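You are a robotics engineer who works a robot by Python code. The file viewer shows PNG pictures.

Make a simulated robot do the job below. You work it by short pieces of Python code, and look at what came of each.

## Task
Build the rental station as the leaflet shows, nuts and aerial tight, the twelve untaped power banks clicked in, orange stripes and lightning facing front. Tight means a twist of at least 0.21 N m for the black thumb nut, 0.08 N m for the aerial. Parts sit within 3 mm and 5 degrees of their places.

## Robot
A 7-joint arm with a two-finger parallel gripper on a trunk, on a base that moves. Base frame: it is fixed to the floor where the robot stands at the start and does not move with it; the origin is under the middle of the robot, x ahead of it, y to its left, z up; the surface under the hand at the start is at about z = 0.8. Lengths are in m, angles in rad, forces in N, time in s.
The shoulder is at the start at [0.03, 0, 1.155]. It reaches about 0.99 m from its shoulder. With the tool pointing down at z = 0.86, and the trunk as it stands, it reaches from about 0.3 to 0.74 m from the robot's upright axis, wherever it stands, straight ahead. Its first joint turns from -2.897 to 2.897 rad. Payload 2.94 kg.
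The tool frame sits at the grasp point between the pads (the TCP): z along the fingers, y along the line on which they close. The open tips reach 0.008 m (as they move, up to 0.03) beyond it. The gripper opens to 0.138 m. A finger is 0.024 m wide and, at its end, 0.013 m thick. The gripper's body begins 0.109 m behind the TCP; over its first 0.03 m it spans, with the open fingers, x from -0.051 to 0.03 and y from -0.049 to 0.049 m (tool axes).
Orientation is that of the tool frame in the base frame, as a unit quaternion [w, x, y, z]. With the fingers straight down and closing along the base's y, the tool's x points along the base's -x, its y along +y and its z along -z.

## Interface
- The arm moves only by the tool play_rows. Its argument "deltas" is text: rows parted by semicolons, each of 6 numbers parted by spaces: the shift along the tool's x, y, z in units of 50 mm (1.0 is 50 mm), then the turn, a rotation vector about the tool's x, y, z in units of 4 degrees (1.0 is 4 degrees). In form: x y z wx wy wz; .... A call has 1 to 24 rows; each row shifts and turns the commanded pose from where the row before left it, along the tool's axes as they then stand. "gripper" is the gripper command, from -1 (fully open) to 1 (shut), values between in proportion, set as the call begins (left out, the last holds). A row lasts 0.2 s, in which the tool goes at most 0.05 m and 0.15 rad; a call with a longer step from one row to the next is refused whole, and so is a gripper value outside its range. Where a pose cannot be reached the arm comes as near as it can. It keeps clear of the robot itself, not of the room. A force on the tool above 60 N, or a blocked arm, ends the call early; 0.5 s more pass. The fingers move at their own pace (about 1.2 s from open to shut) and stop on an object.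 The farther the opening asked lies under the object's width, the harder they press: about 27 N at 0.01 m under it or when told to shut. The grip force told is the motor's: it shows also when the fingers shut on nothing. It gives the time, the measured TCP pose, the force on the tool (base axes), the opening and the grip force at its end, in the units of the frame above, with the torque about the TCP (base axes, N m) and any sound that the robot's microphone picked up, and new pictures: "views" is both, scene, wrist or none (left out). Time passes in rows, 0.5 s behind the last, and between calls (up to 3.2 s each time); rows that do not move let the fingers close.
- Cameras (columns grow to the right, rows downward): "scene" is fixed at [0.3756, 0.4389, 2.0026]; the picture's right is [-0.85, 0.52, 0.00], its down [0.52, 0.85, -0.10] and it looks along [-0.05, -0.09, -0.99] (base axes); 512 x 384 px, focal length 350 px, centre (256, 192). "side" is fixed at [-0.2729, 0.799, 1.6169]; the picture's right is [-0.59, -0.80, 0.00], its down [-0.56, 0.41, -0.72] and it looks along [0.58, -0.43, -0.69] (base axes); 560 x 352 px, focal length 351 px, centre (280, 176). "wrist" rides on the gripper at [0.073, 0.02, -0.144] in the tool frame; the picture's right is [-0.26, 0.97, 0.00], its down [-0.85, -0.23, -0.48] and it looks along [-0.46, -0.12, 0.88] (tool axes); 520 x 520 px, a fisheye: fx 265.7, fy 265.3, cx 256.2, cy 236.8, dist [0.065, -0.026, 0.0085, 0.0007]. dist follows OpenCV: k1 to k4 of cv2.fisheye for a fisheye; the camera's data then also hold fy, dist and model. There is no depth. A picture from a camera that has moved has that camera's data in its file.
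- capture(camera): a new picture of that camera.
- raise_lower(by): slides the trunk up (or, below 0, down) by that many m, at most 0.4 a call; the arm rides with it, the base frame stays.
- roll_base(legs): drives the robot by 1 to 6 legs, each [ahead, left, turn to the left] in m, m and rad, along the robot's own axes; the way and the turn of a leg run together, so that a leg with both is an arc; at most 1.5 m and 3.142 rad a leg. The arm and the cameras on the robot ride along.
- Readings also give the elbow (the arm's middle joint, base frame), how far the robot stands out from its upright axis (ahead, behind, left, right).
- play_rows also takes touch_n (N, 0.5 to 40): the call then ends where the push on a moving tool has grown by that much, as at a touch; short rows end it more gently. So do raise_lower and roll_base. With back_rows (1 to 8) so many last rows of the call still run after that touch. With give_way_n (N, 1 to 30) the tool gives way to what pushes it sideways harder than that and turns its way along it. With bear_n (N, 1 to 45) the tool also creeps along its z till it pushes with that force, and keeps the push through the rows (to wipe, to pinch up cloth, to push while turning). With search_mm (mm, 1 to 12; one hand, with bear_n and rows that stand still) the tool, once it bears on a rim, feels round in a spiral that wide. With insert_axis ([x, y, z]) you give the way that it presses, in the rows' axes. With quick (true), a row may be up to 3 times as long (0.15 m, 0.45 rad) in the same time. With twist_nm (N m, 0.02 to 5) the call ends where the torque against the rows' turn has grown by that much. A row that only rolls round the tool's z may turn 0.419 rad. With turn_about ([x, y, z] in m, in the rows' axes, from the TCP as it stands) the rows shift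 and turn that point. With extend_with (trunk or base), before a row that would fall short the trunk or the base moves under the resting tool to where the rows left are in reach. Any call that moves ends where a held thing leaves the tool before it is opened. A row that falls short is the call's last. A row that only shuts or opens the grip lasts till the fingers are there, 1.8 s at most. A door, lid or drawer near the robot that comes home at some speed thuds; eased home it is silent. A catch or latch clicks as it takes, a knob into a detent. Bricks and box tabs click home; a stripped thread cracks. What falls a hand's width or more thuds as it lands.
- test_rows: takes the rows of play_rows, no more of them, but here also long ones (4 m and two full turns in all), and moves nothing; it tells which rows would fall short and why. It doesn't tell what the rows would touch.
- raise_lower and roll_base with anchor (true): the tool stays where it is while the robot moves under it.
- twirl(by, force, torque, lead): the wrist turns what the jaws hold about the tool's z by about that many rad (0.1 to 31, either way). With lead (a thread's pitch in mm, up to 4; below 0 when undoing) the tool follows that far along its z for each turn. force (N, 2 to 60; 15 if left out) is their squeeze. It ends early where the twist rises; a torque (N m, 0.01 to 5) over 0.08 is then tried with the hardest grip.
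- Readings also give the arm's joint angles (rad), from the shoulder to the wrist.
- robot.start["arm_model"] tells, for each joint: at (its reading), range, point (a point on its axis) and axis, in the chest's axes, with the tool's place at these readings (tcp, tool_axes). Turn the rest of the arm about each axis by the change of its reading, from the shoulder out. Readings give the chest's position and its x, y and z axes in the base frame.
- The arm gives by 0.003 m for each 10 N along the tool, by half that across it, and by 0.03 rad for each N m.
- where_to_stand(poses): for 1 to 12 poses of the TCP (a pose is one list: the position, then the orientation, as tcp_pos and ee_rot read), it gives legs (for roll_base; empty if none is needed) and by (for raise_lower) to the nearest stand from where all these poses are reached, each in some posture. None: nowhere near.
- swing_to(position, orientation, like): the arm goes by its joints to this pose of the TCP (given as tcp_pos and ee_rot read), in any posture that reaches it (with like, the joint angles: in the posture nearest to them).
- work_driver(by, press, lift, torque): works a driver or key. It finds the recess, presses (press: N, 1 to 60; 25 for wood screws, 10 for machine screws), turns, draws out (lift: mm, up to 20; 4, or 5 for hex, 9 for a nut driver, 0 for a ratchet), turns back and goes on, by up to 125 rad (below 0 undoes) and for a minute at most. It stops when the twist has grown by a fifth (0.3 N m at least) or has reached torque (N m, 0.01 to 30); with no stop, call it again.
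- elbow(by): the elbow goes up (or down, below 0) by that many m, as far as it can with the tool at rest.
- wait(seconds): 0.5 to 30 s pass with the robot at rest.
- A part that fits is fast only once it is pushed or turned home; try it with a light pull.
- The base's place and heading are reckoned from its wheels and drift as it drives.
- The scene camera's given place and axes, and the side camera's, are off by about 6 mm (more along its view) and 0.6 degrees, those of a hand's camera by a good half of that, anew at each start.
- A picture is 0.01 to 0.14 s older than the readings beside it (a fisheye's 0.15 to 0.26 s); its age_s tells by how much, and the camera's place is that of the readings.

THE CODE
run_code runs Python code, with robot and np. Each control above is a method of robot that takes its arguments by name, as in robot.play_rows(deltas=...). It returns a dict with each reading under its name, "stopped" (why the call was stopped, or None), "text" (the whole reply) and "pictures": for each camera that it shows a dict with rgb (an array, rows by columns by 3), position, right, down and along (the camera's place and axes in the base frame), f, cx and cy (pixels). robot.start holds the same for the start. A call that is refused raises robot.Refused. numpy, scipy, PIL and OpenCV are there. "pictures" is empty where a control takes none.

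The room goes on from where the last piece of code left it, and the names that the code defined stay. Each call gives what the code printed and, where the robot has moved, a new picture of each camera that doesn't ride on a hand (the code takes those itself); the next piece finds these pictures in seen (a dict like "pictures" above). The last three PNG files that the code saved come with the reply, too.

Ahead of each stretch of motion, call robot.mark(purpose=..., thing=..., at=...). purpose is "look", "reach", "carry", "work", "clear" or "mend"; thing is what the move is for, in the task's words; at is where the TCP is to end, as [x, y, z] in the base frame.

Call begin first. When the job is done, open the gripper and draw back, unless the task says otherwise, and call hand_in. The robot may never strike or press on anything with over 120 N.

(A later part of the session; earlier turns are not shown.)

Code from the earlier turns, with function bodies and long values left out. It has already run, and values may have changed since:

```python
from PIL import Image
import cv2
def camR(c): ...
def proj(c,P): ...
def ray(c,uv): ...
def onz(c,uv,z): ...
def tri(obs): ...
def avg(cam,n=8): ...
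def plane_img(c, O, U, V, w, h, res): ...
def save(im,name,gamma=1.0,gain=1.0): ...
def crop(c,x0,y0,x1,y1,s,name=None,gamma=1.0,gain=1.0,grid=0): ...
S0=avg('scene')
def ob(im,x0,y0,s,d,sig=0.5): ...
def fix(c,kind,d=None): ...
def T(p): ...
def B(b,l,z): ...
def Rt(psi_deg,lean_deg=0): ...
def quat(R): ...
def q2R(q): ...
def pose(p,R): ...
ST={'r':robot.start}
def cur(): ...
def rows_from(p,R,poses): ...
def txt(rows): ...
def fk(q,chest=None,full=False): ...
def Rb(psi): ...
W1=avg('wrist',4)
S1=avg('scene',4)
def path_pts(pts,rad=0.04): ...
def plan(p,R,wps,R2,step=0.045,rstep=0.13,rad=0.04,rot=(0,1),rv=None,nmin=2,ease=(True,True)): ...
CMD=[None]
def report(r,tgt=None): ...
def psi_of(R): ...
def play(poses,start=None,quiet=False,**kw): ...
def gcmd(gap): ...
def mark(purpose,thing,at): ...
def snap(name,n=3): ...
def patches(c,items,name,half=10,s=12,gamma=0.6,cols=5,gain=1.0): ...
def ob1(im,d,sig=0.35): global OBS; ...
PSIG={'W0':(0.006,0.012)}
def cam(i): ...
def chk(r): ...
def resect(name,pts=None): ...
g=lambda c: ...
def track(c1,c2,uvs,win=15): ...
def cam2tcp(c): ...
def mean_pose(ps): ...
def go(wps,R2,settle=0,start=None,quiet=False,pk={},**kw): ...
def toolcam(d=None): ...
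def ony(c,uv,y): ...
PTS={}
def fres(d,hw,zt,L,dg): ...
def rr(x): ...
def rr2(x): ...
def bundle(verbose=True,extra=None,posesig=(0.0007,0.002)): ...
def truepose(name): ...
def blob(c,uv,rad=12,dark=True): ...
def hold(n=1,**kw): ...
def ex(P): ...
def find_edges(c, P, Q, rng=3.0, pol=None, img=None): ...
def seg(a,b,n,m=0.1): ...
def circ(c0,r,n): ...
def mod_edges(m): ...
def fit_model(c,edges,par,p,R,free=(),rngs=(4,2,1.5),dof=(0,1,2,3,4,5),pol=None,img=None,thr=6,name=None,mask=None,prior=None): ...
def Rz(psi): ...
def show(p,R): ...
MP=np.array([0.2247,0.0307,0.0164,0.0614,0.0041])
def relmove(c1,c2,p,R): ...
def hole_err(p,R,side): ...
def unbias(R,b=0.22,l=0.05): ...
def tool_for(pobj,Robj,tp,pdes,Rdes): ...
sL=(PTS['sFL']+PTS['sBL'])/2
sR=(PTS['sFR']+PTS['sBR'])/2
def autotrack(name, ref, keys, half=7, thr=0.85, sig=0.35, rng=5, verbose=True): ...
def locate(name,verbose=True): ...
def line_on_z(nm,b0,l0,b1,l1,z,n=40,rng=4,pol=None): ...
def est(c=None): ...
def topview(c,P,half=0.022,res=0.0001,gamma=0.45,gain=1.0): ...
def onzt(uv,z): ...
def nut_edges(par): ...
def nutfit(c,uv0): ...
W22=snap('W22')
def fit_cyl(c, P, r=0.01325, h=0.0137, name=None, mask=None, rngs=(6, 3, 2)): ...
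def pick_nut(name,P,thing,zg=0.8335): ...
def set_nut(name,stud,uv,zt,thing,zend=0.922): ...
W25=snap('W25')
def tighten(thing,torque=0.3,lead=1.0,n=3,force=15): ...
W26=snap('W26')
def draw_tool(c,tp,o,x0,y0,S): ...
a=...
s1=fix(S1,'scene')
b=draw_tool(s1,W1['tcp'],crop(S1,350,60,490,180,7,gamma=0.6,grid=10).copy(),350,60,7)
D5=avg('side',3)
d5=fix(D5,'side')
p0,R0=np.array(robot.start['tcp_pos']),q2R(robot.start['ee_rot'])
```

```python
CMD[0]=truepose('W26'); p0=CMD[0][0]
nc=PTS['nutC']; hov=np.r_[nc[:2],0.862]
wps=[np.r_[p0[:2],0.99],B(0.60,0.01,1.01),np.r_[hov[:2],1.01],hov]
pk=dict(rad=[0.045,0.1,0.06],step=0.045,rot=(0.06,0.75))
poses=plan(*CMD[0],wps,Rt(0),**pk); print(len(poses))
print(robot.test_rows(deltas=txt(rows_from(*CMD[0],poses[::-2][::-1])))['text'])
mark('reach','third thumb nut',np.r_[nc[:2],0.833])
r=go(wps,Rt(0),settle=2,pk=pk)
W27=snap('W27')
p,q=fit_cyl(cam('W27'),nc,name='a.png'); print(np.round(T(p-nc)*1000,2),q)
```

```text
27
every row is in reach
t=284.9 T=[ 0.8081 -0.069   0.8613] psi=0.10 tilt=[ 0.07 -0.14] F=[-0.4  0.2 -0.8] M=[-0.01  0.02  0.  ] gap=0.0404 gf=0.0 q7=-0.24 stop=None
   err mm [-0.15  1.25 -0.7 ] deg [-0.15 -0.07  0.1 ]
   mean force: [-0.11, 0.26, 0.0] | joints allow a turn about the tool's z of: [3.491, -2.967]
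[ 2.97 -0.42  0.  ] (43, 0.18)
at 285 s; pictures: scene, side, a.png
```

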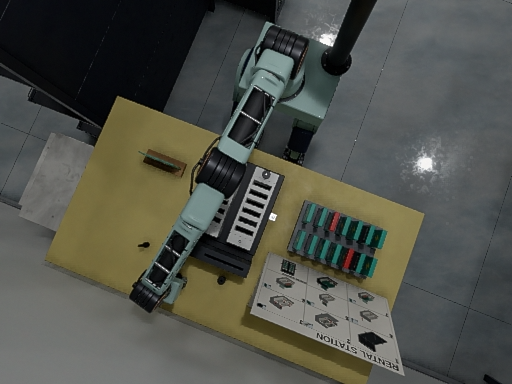

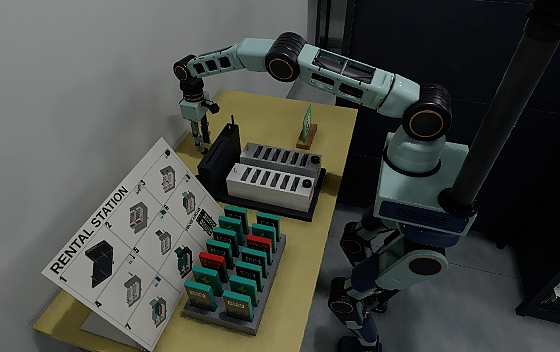

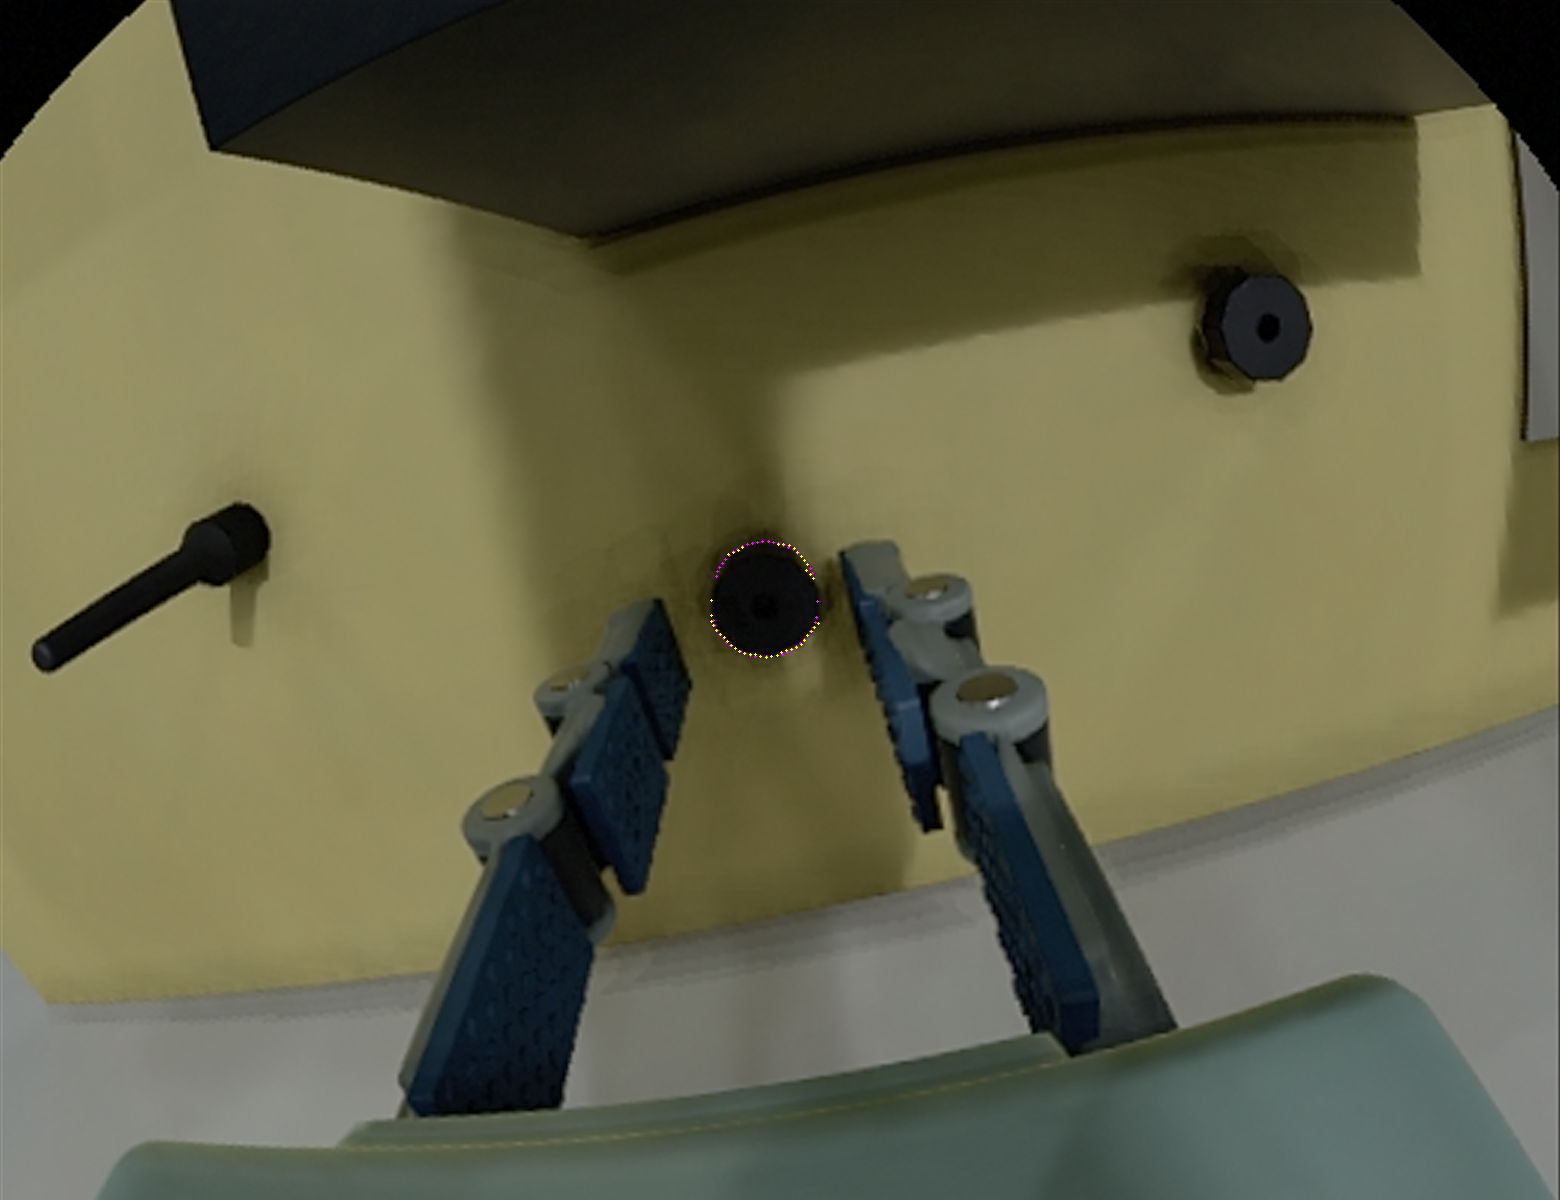

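```python
c=cam('W27')
it=dict(nutC=(764/3,606/3),nutD=(1268/3,327/3),aertop=(45/3,656/3),wBR=(210/3,150/3),aerbt=(208/3,556/3),aerbb=(245/3,533/3))
patches(W27,it,'a.png',cols=3,half=16,s=14,gamma=0.45,gain=1.3)
print(proj(c,PTS['nutC']),proj(c,PTS['aertop']),proj(c,PTS['wBR']))
```

```text
[254.0862 198.9869] [ 13.9653 217.7071] [64.3011 41.9662]
at 285 s; pictures: a.png
```

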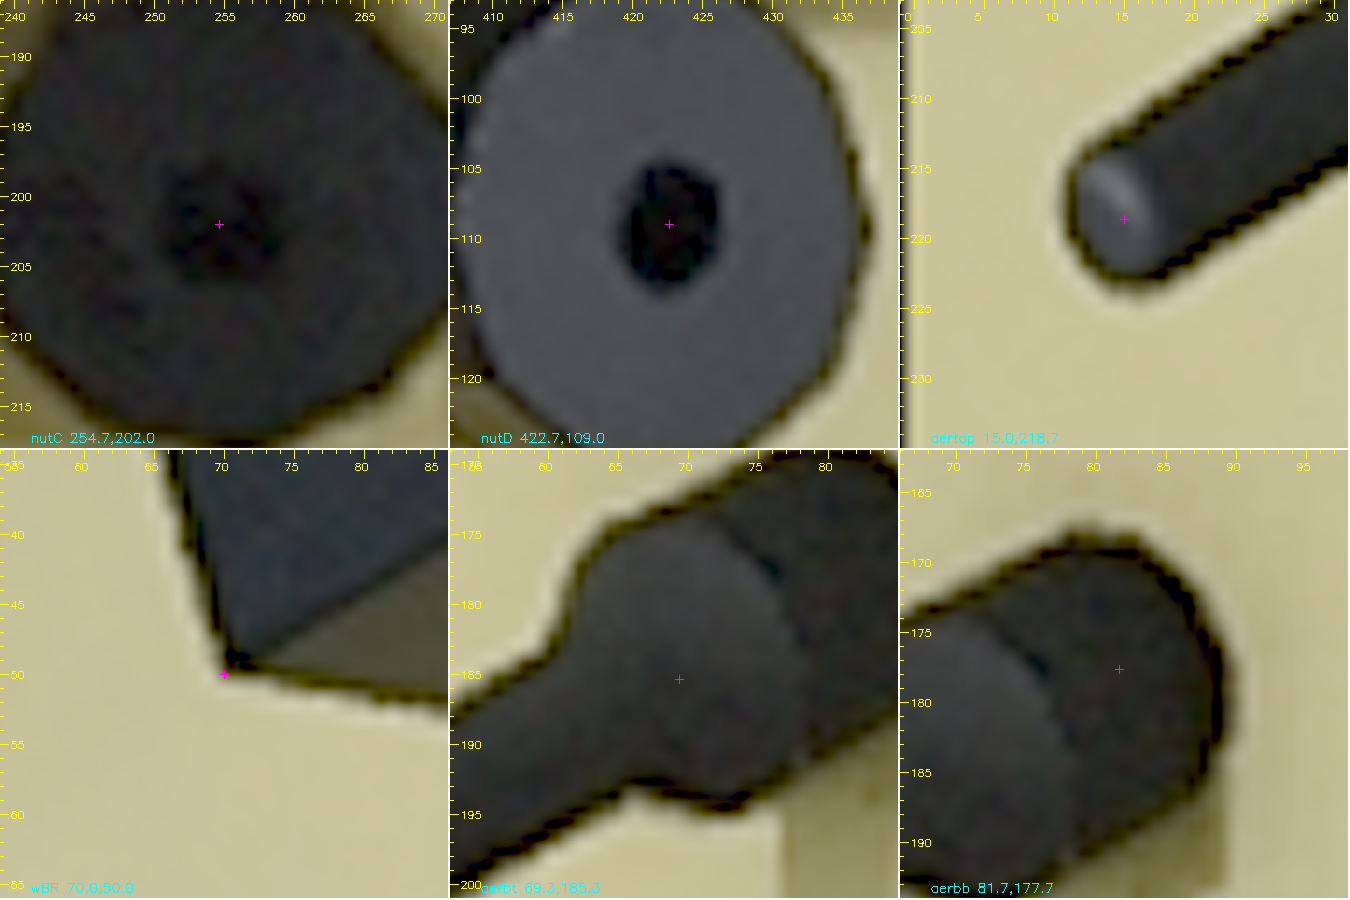

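```python
ob1('W27',dict(nutC=(254.7,201.9),nutD=(422.6,109.1),aertop=(14.3,218.4),wBR=(70.1,49.8)),0.4); PSIG['W27']=(0.0012,0.002)
ob('S0',165,140,8,dict(nutD=(447,1120)))
bundle(['nutC','nutD','aertop','wBR','sBR','sBL','brass'],extra=ex,posesig=(0.0009,0.002))
def pick_nut(name,uv,thing,zg=0.834,ztop=None):
    c=cam(name); p=onz(c,uv,PTS['nutB'][2] if ztop is None else ztop)
    tp=truepose(name); gp=np.r_[p[:2],zg]; print('shift',np.round(T(gp-tp[0])*1000,2))
    mark('reach',thing,gp)
    r=go([gp+[0,0,0.012],gp],Rt(round(psi_of(tp[1]))),start=tp,pk=dict(rad=0.01,step=0.014),quiet=True)
    return hold(1,gripper=1.0)
print(PTS['nutB'][2])
r=pick_nut('W27',(254.7,201.9),'third thumb nut',zg=PTS['nutB'][2]+0.0195)
if abs(r['finger_gap']-0.0265)<0.003:
    s_=PTS['sBR']; tgt=np.r_[s_[:2],0.945]; p0=CMD[0][0]
    mark('carry','third thumb nut',np.r_[s_[:2],0.928])
    r=go([np.r_[p0[:2],1.01],np.r_[tgt[:2],1.01],tgt],Rt(0),settle=2,pk=dict(rad=[0.06,0.035],step=0.04))
    W28=snap('W28')
    crop(W28,0,0,520,400,2.5,'a.png',0.7,grid=20)
    crop(W28,190,160,320,260,8,'b.png',0.45,grid=10)
    c=cam('W28'); it={k:proj(c,PTS[k]) for k in ['sBL','wFR','wBR','wFL','wBL','slotL','slotR','brass','aertop','hBLb','signTL']}
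    patches(W28,it,'c.png',cols=6)
```

```text
wrist [ 1.6037  3.2524  7.3437 -6.4809 -1.3943  1.6537] [0.2308 0.7092 1.5072 1.268  1.0893 1.2267] cost 112.36183691897867 480
  W0 [ 1.19 -0.21 -1.26 -1.7  -0.01 -0.32]
  W1 [-3.43  5.82  0.39  1.68 -7.63 17.7 ]
  W3 [ 0.52 -0.46 -0.47  0.24 -0.19 -2.45]
  W4 [-0.12  0.24  0.07  0.66 -0.62  0.68]
  W5 [-0.48 -0.32  0.42  1.02 -1.26  0.74]
  W7 [ 0.03 -0.36 -0.25 -0.81  1.37 -0.48]
  W8 [-0.07 -0.08 -0.27 -0.14  0.75 -0.69]
  W9 [0.07 0.79 0.4  0.03 0.08 0.48]
  W11 [ 0.16 -0.68  0.38 -0.48 -0.12  0.86]
  W12 [-0.33 -0.12  0.64 -1.05 -0.11 -0.11]
  W13 [-0.55 -0.26  0.08 -0.41 -1.87 -0.84]
  W14 [ 0.18 -0.44 -0.14  0.22 -0.38  0.96]
  W15 [-0.76  0.05  0.03 -2.46 -0.55  6.65]
  W16 [ 0.76 -0.51 -0.4   1.21  1.12  0.54]
  W17 [-0.34  0.19  0.05  0.44 -0.02 -0.3 ]
  W19 [ 0.44  0.31 -0.92 -0.25  0.96 -0.54]
  W21 [ 0.1  -1.14 -0.92 -0.05  0.19 -0.99]
  W22 [ 0.65 -0.96  0.15 -0.02  1.73 -0.05]
  W24 [ 0.49  0.93  0.25 -0.93 -1.49 -0.02]
  W26 [ 0.14 -1.35 -1.07 -0.82  0.25  1.73]
  W27 [-0.52 -0.87 -0.99  1.31  1.14 -1.25]
aertop [ 0.7496 -0.2124  0.8829] [0.8 0.6 1.7] []
brass [ 0.6924 -0.0628  0.9474] [1.4 0.5 2. ] []
nutC [ 0.8091 -0.0703  0.8148] [0.8 0.8 1.7] []
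nutD [0.7665 0.0683 0.8149] [0.9 1.1 1.8] []
sBL [0.6201 0.0814 0.905 ] [0.6 0.5 1.7] []
sBR [ 0.6196 -0.0302  0.9048] [0.6 0.4 1.7] []
wBR [ 0.7111 -0.0889  0.9389] [0.7 0.6 1.7] []
0.8148634791718898
shift [  2.86  -0.48 -26.79]
t=286.8 T=[ 0.8113 -0.0705  0.8338] psi=-0.38 tilt=[-0.14  0.29] F=[ 0.3  0.3 -0.8] M=[-0.02 -0.04  0.  ] gap=0.0274 gf=26.8 q7=-0.23 stop=None
   err mm [ 2.01 -0.09 -0.56] deg [ 0.29  0.14 -0.38]
   mean force: [0.13, 0.27, 0.34] | joints allow a turn about the tool's z of: [3.316, -2.967]
t=289.8 T=[ 0.623  -0.0306  0.944 ] psi=-0.27 tilt=[0. 0.] F=[-0.   0.1 -0.1] M=[ 0.   -0.01 -0.02] gap=0.0274 gf=26.7 q7=-0.30 stop=None
   err mm [ 3.38 -0.38 -1.  ] deg [-0.    0.   -0.27]
   mean force: [0.05, 0.36, -0.16] | joints allow a turn about the tool's z of: [3.84, -3.665]
at 290 s; pictures: scene, side, a.png, b.png, c.png
```

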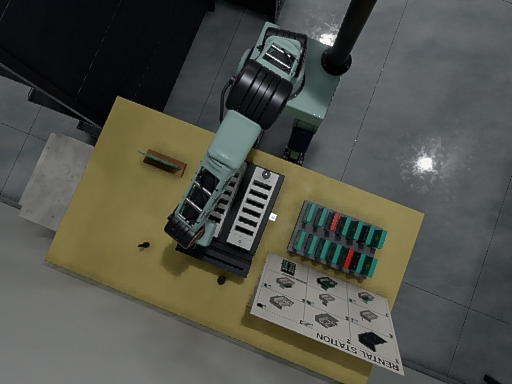

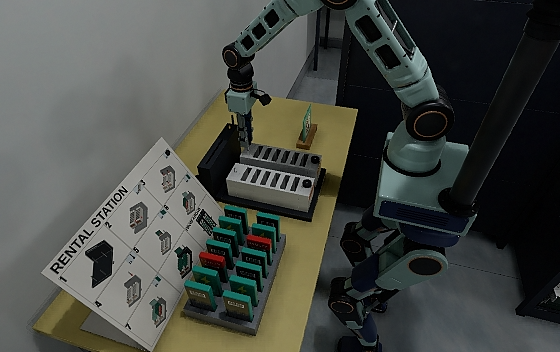

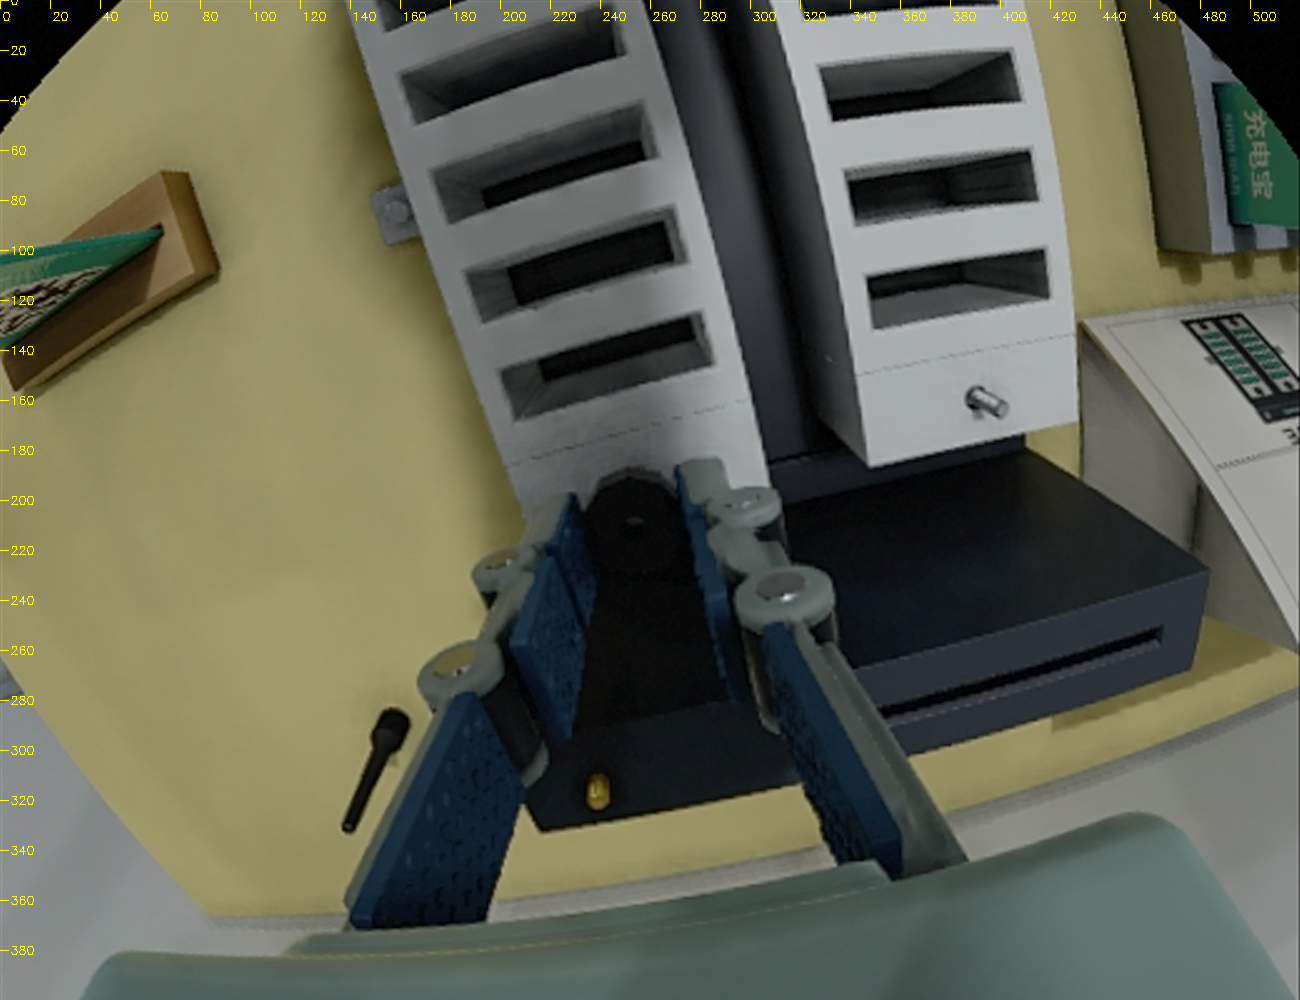

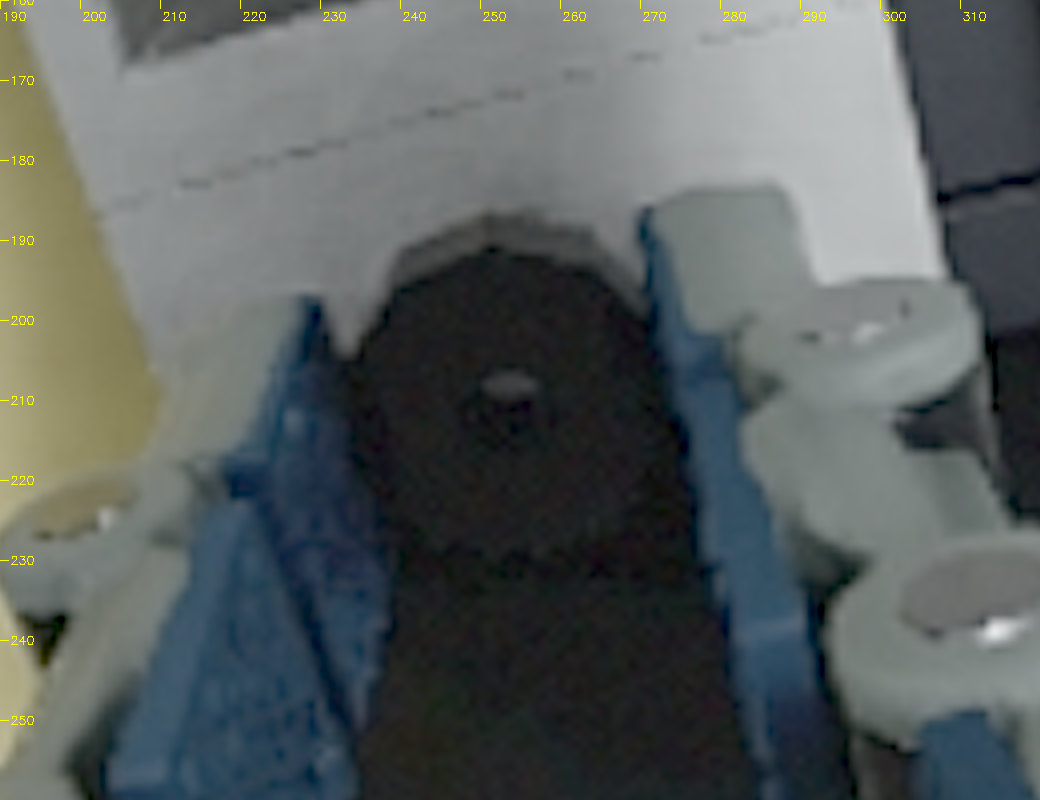

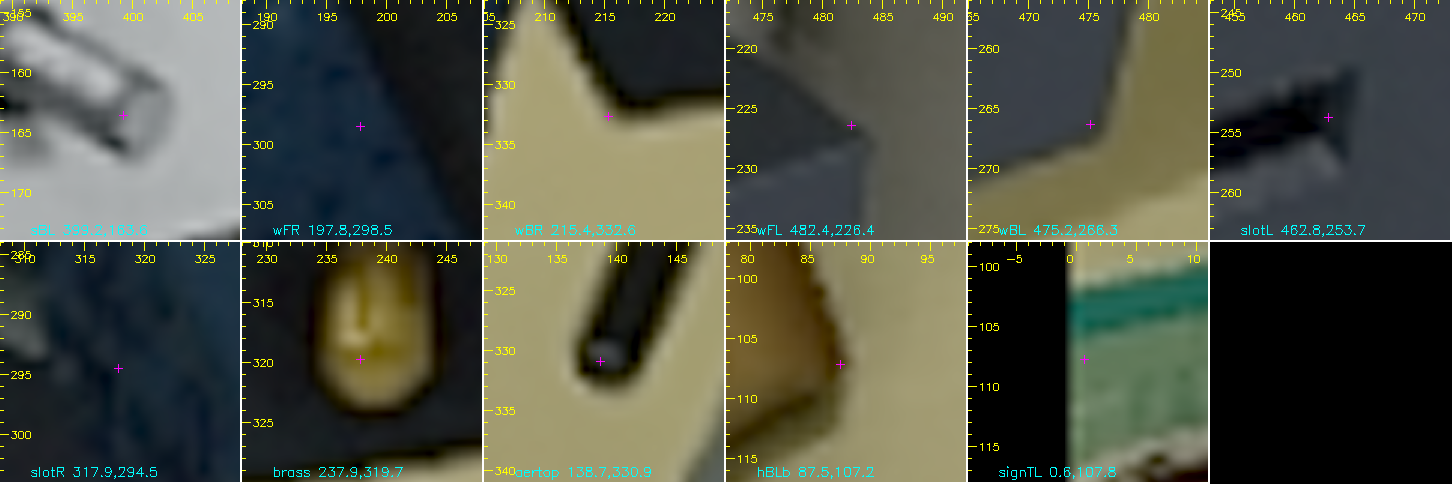

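```python
ob1('W28',dict(sBL=(400.9,164.0),wBR=(216.2,332.9),wFL=(484.0,227.5),wBL=(476.3,267.4),slotL=(464.6,253.8),brass=(239.0,320.6),aertop=(139.2,330.8),hBLb=(87.6,107.2),hFLb=(75.2,69.0)),0.4)
bundle(['sBR','sBL','brass','hFLb','slotL'],extra=ex,posesig=(0.0009,0.002))
tc=toolcam()
r=set_nut('W28','sBR',(253.2,210.6),0.019,'third thumb nut')
W29=snap('W29'); crop(W29,190,160,320,260,8,'a.png',0.4,grid=10)
```

```text
wrist [ 1.6124  3.2151  7.3264 -6.7133 -1.4442  1.4863] [0.2279 0.7075 1.5077 1.2335 1.0686 1.2108] cost 115.72931160847733 498
  W0 [ 1.19 -0.14 -1.46 -1.35  0.12 -0.19]
  W1 [-3.32  5.94  0.14  2.07 -7.49 17.89]
  W3 [ 0.55 -0.38 -0.53  0.41 -0.04 -2.32]
  W4 [-0.07  0.27  0.05  0.67 -0.62  0.59]
  W5 [-0.44 -0.28  0.41  1.03 -1.2   0.62]
  W7 [ 0.09 -0.33 -0.31 -0.73  1.48 -0.4 ]
  W8 [-0.01 -0.05 -0.3  -0.08  0.86 -0.61]
  W9 [0.08 0.84 0.38 0.04 0.05 0.38]
  W11 [ 0.22 -0.64  0.32 -0.38 -0.05  0.88]
  W12 [-0.29 -0.09  0.58 -1.08 -0.05 -0.04]
  W13 [-0.51 -0.23  0.01 -0.43 -1.8  -0.77]
  W14 [ 0.22 -0.41 -0.21  0.19 -0.32  1.03]
  W15 [-0.73  0.07  0.   -2.57 -0.51  6.74]
  W16 [ 0.75 -0.48 -0.42  1.25  1.12  0.6 ]
  W17 [-0.35  0.2   0.06  0.44 -0.03 -0.3 ]
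  W19 [ 0.46  0.32 -0.97 -0.2   1.   -0.47]
  W21 [ 0.07 -1.12 -0.97  0.05  0.24 -0.95]
  W22 [ 0.66 -0.96  0.1   0.04  1.81  0.03]
  W24 [ 0.54  0.91  0.2  -0.88 -1.42  0.03]
  W26 [ 0.07 -1.34 -1.13 -0.68  0.36  1.81]
  W27 [-0.47 -0.93 -1.03  1.26  1.27 -1.15]
  W28 [-0.59 -0.4   0.66 -0.64 -1.04 -0.71]
brass [ 0.6925 -0.0627  0.9475] [1.2 0.5 1.9] []
hFLb [ 0.4455 -0.1904  0.7994] [0.6 0.5 1.7] []
sBL [0.6202 0.0815 0.905 ] [0.5 0.5 1.7] []
sBR [ 0.6197 -0.0301  0.9048] [0.5 0.4 1.7] []
slotL [0.6922 0.1225 0.9391] [0.6 0.7 1.7] []
nut in tool [ 1.83  0.06 19.  ] stud in tool [ 2.2   1.11 40.64] tilt [0.0338 0.1168]
t=291.6 T=[ 0.6216 -0.0294  0.9391] psi=-0.27 tilt=[0. 0.] F=[ 0.4 -0.3 -0.6] M=[-0.02 -0.02  0.  ] gap=0.0274 gf=26.8 q7=-0.30 stop=stopped in row 6: the force on the tool changed by as much as was asked; the commanded pose now lies on the row's line, as far along as the tool got
   err mm [ 0.09  0.81 16.67] deg [ 0.    0.   -0.02]
   joints allow a turn about the tool's z of: [3.84, -3.665] | stopped in row 6: the force on the tool changed by as much as was asked; the commanded pose now lies on the row's line, as far along as the tool got
at 292 s; pictures: scene, side, a.png
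```

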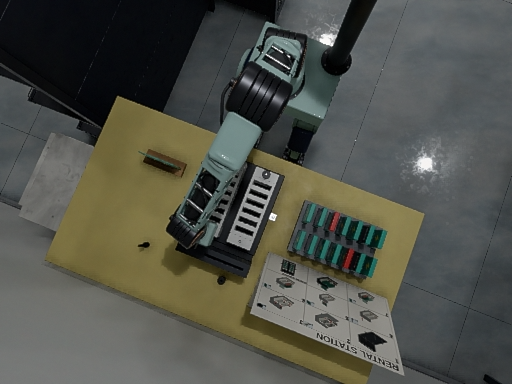

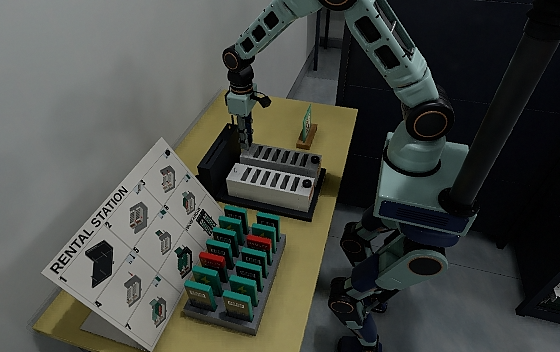

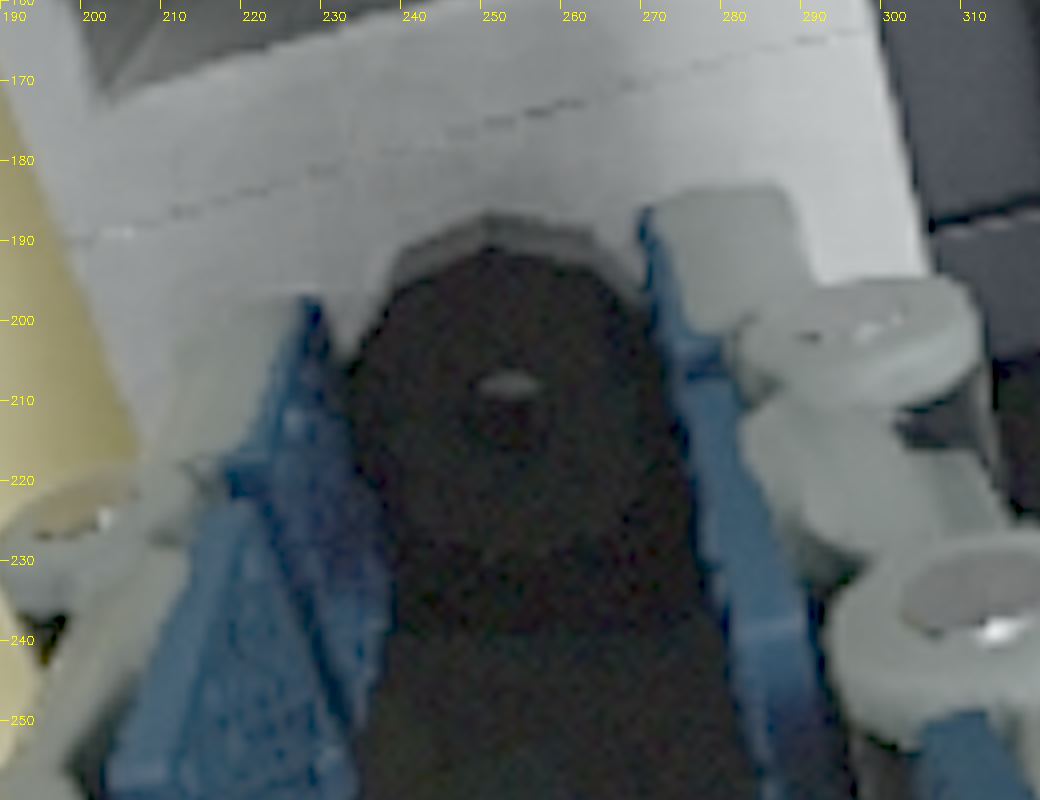

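```python
r=robot.wait(seconds=0.5); ST['r']=r; report(r)
W29=snap('W29',6)
keys=['sBL','wBR','wFL','wBL','slotL','brass','aertop','hBLb','hFLb']
autotrack('W29','W28',keys,half=6,thr=0.8); locate('W29')
tp=truepose('W29'); print(T(tp[0]),'stud in tool',np.round(tp[1].T@(PTS['sBR']-tp[0])*1000,2),'nut',onzt((253.2,210.6),0.019)*1000)
for nm in ('W28','W29'):
    c=cam(nm)
    pR,RR,_,q=fit_model(c,mod_edges,MP,np.r_[sR[:2],0.8885],Rz(-0.2),pol=1.0,dof=(0,1,2,5),mask=lambda uv:(uv[:,1]<178)); print('right',show(pR,RR),q); hole_err(pR,RR,'R')
    pL,RL,_,q=fit_model(c,mod_edges,MP,np.r_[sL[:2],0.8885],Rz(-0.5),pol=1.0,dof=(0,1,2,5),mask=lambda uv:(uv[:,1]<150)); print('left',show(pL,RL),q); hole_err(pL,RL,'L')
crop(W29,225,180,285,240,16,'a.png',0.5,gain=3,grid=10)
c=cam('W22'); o=crop(W22,465,255,495,285,24,gamma=0.8,grid=5).copy(); Image.fromarray(o).save('b.png')
print(proj(c,PTS['sBR']),proj(c,np.r_[PTS['sBR'][:2],0.8885]))
```

```text
t=292.1 T=[ 0.6216 -0.0294  0.9391] psi=-0.27 tilt=[0. 0.] F=[ 0.  -0.6 -1.1] M=[-0.01 -0.01 -0.01] gap=0.0274 gf=27.1 q7=-0.30 stop=None
   mean force: [0.66, 0.25, 0.0]
sBL [0.98 0.1  0.  ]; wBR [1.  0.5 0.1]; wFL [ 0.98 -0.25 -0.25]; wBL [ 0.93  0.   -0.65]; slotL [ 0.99 -0.15 -0.25]; brass [0.96 0.65 0.25]; aertop [1.   0.   0.15]; hBLb [ 1.   -0.35 -0.25]; hFLb [ 1.   -0.35  0.  ]; 
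W29 [-0.53 -0.21 -0.01 -1.1   1.63  1.27] n 9 rms 0.51
[ 0.621  -0.0292  0.9394] stud in tool [ 1.4  -1.06 34.57] nut [ 1.8293  0.0617 19.    ]
right [ 0.5072 -0.0298  0.8891] yaw 0.11 tilt(b,l of up) [0. 0.] (131, 0.19)
sFR top [  0.44  -0.88 -15.86] bottom [  0.44  -0.88 -83.86]
sBR top [ -0.15   0.58 -15.71] bottom [ -0.15   0.58 -83.71]
left [0.5076 0.0808 0.8893] yaw -0.35 tilt(b,l of up) [0. 0.] (110, 0.17)
sFL top [  0.4   -1.05 -15.46] bottom [  0.4   -1.05 -83.46]
sBL top [ -0.21  -1.42 -15.72] bottom [ -0.21  -1.42 -83.72]
right [ 0.5072 -0.0298  0.8889] yaw 0.10 tilt(b,l of up) [0. 0.] (136, 0.14)
sFR top [  0.52  -0.82 -16.04] bottom [  0.52  -0.82 -84.04]
sBR top [ -0.07   0.59 -15.89] bottom [ -0.07   0.59 -83.89]
left [0.5078 0.0808 0.8892] yaw -0.34 tilt(b,l of up) [0. 0.] (107, 0.15)
sFL top [  0.52  -1.05 -15.56] bottom [  0.52  -1.05 -83.56]
sBL top [ -0.08  -1.38 -15.82] bottom [ -0.08  -1.38 -83.82]
[482.2594 275.0951] [472.7548 265.6881]
at 292 s; pictures: scene, side, a.png, b.png
```

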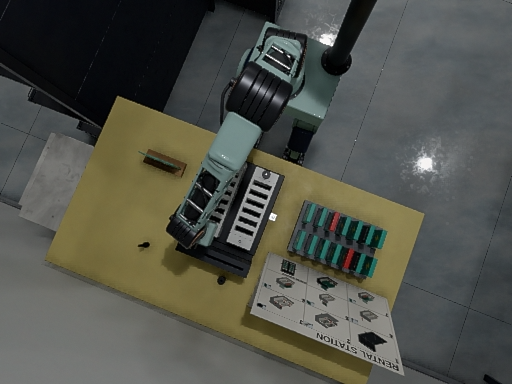

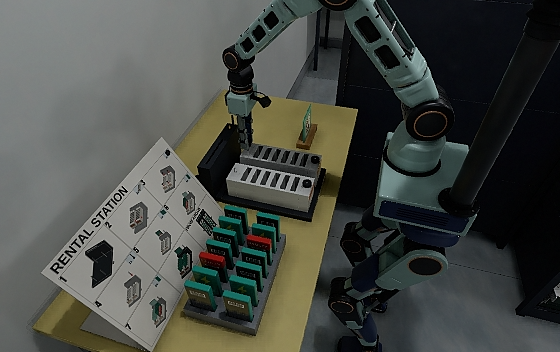

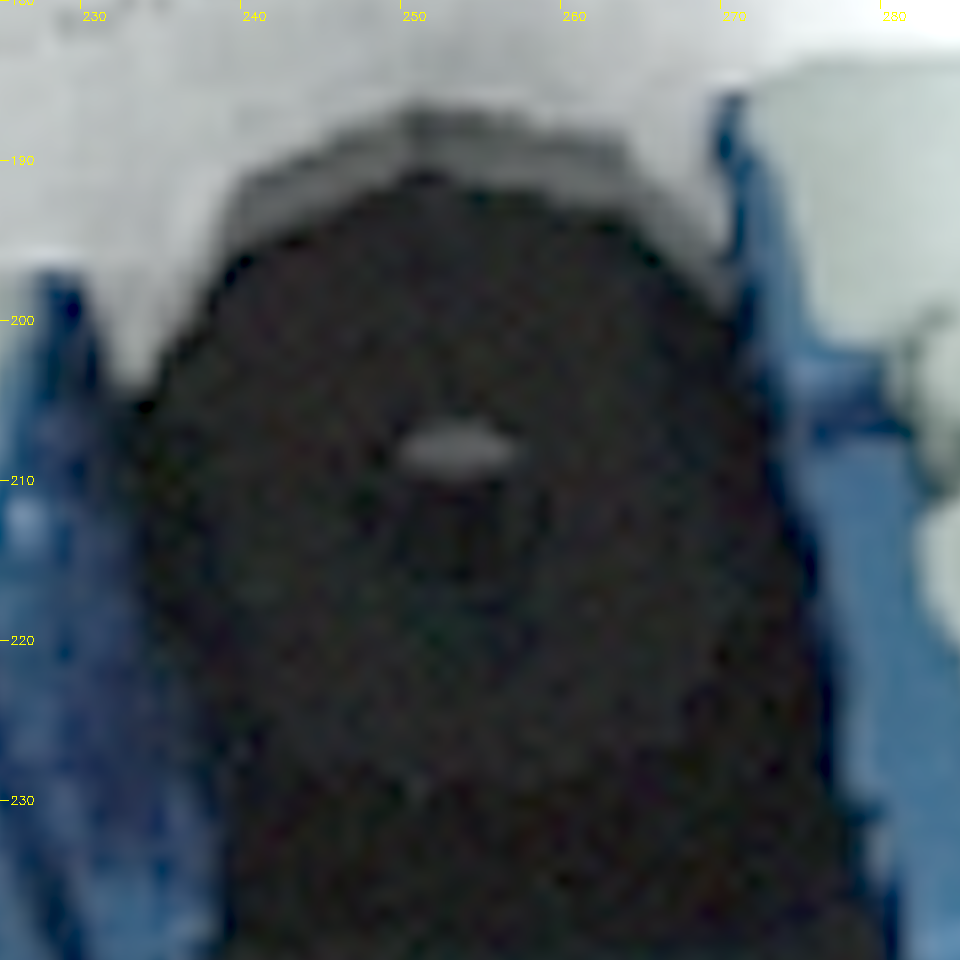

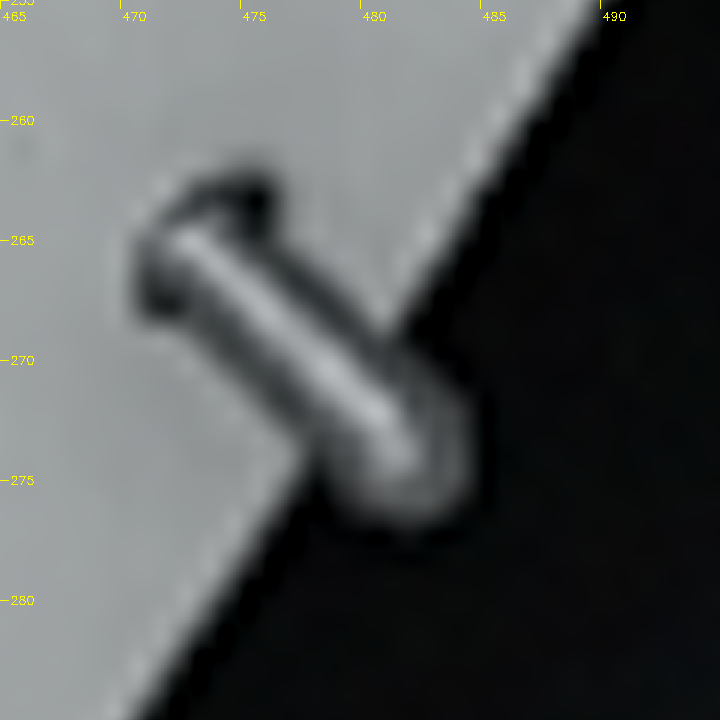

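```python
def reset_nut(name,stud,uv,zt,thing,gain=0.85,zend=0.922):
    tp=truepose(name); n_t=onzt(uv,zt); e=PTS[stud]-(tp[0]+tp[1]@(n_t+[0,0,0.0137])); e[2]=0; print('error',T(e)*1000)
    pa=tp[0]+gain*e+[0,0,0.001]
    poses=[(pa,tp[1])]+[(np.r_[pa[:2],z],tp[1]) for z in np.arange(pa[2]-0.0015,zend,-0.002)]
    mark('mend',thing,np.r_[pa[:2],0.928])
    return play(poses,start=tp,touch_n=4)
r=reset_nut('W29','sBR',(253.4,210.9),0.019,'third thumb nut')
```

```text
error [ 0.1931 -1.1897  0.    ]
t=294.4 T=[ 0.6215 -0.0296  0.9291] psi=-0.37 tilt=[-0.07 -0.22] F=[-0.1 -0.2 -0.1] M=[ 0.04 -0.01  0.  ] gap=0.0274 gf=27.1 q7=-0.30 stop=stopped in row 9: the force on the tool changed by as much as was asked; the commanded pose now lies on the row's line, as far along as the tool got
   err mm [0.36 0.55 6.24] deg [-0.34  0.15 -0.11]
   joints allow a turn about the tool's z of: [3.84, -3.665] | stopped in row 9: the force on the tool changed by as much as was asked; the commanded pose now lies on the row's line, as far along as the tool got
at 294 s; pictures: scene, side
```

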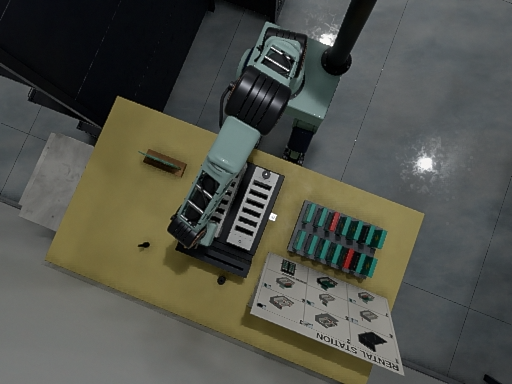

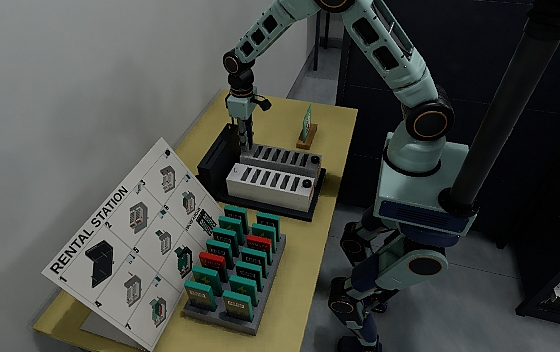

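```python
def onxt(uv,x):
    d=ray(tc,uv); return tc['position']+d*((x-tc['position'][0])/d[0])
k1=onxt((323,196),0.014); k2=onxt((348,233),0.016); print(k1,k2,np.hypot(*k1[:2]),np.hypot(*k2[:2]))
if np.hypot(*k1[:2])<0.047:
    r=tighten('third thumb nut',n=2)
    W30=snap('W30'); crop(W30,0,0,520,400,2.5,'a.png',0.6,grid=20); crop(W30,190,160,320,260,8,'b.png',0.45,grid=10)
```

```text
[ 0.014   0.0405 -0.014 ] [ 0.016   0.0402 -0.0575] 0.0428449026437686 0.04326828136287354
t=360.6 T=[ 0.6208 -0.0303  0.9248] psi=158.64 tilt=[0.74 0.38] F=[-0.9  0.1  1. ] M=[-0.    0.01 -0.02] gap=0.0412 gf=0.0 q7=2.84 stop=None
   mean force: [0.12, -0.07, 0.19] | fingers rolled: 22.34 | strokes: 8
t=382.3 T=[ 0.6189 -0.0305  0.9249] psi=-148.29 tilt=[0.36 0.33] F=[ 0.5 -0.2  0. ] M=[-0.04 -0.02 -0.02] gap=0.0412 gf=0.1 q7=2.05 stop=the twist at the wrist rose to the torque asked for
   mean force: [-0.2, 0.01, -0.09] | fingers rolled: 2.461 | strokes: 3 | stopped: the twist at the wrist rose to the torque asked for
total 24.801
at 382 s; pictures: scene, side, a.png, b.png
```

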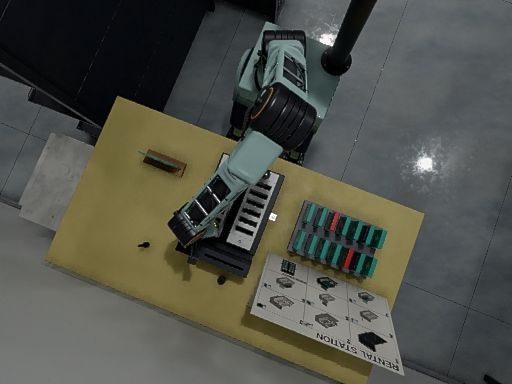

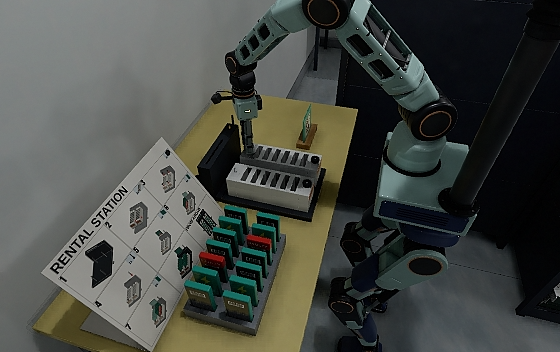

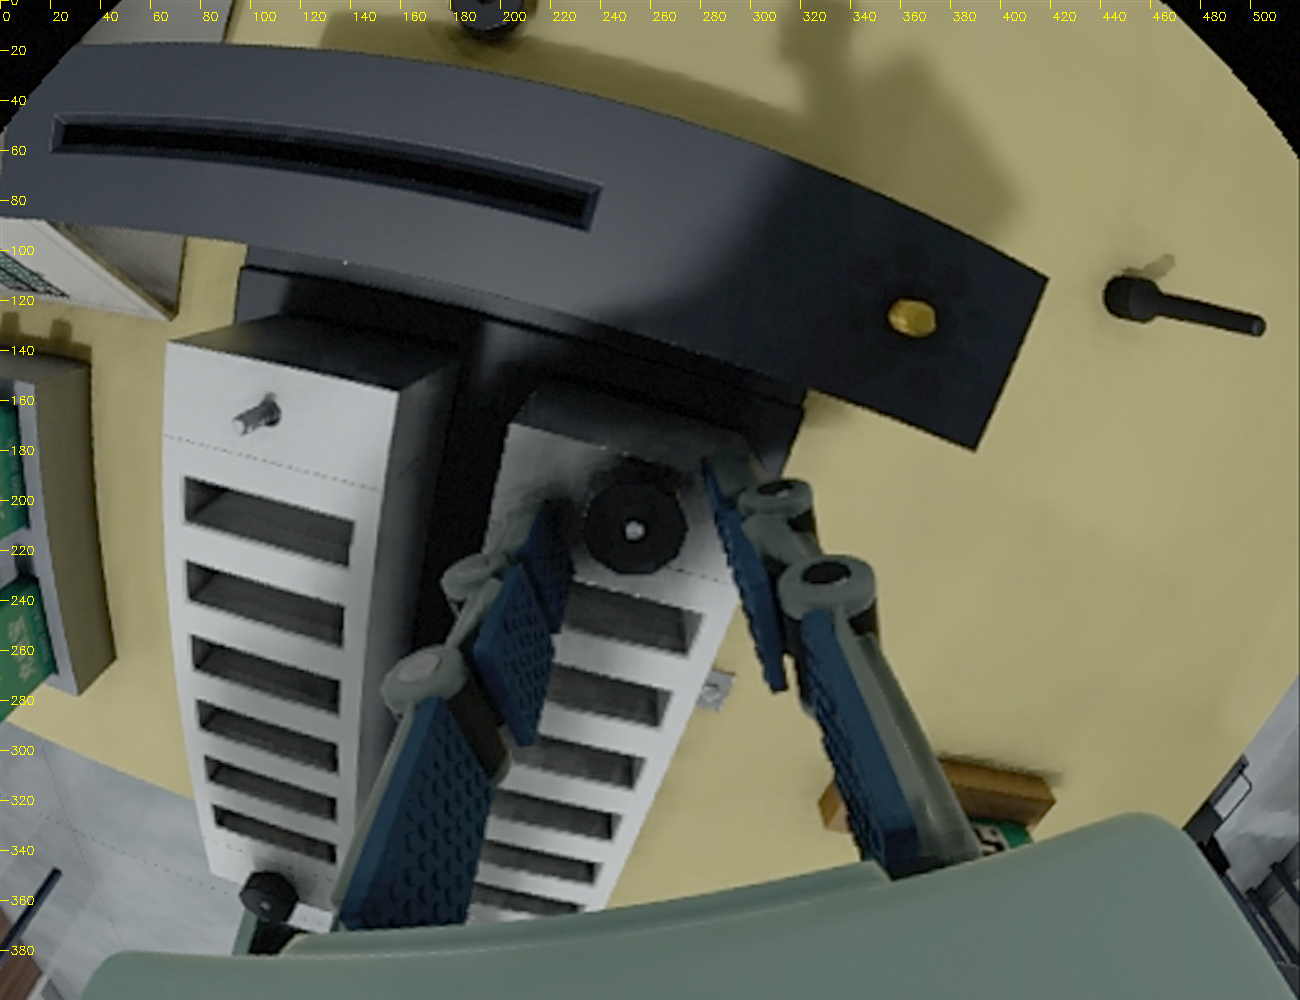

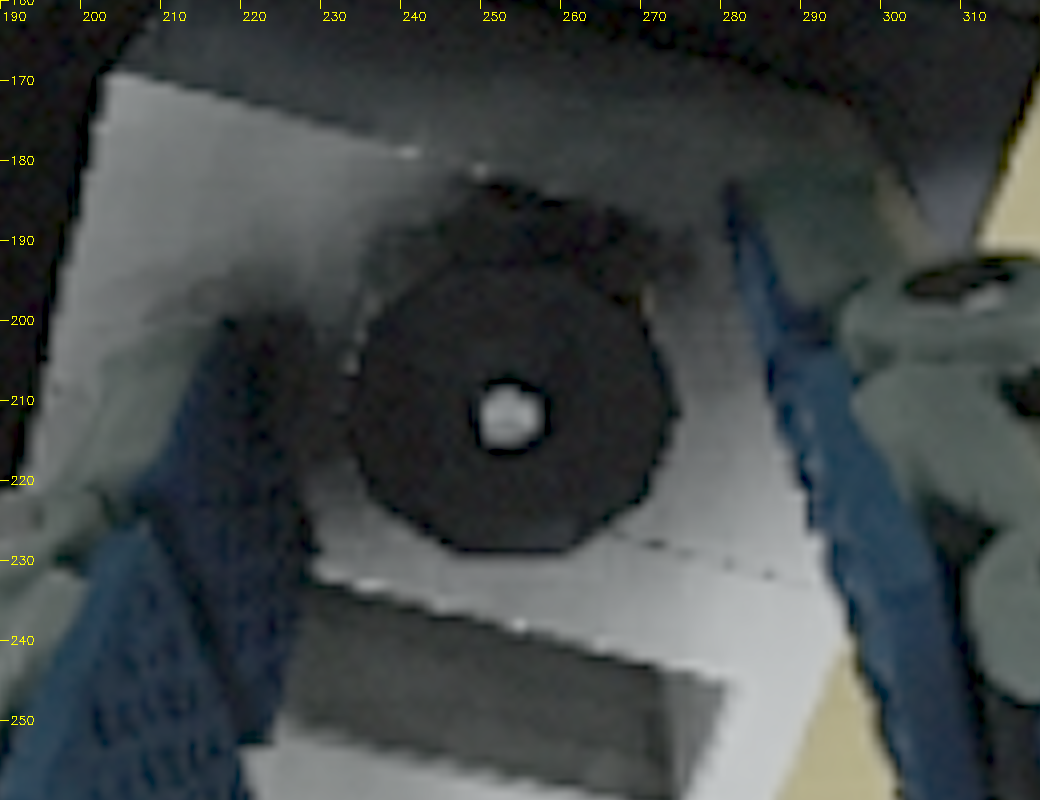

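```python
it={k:np.array(v)/2.5 for k,v in dict(sBL=(240,426),sFL=(265,905),brass=(920,319),wBR=(1048,279),wFR=(975,451),aertop=(1258,326),slBL=(53,113),slFL=(50,153),slBR=(603,186),slFR=(588,231),rkFRb=(115,658),rkFRt=(79,695)).items()}
patches(W30,it,'a.png',cols=4,half=12,s=14,gamma=0.5)
```

```text
at 382 s; pictures: a.png
```

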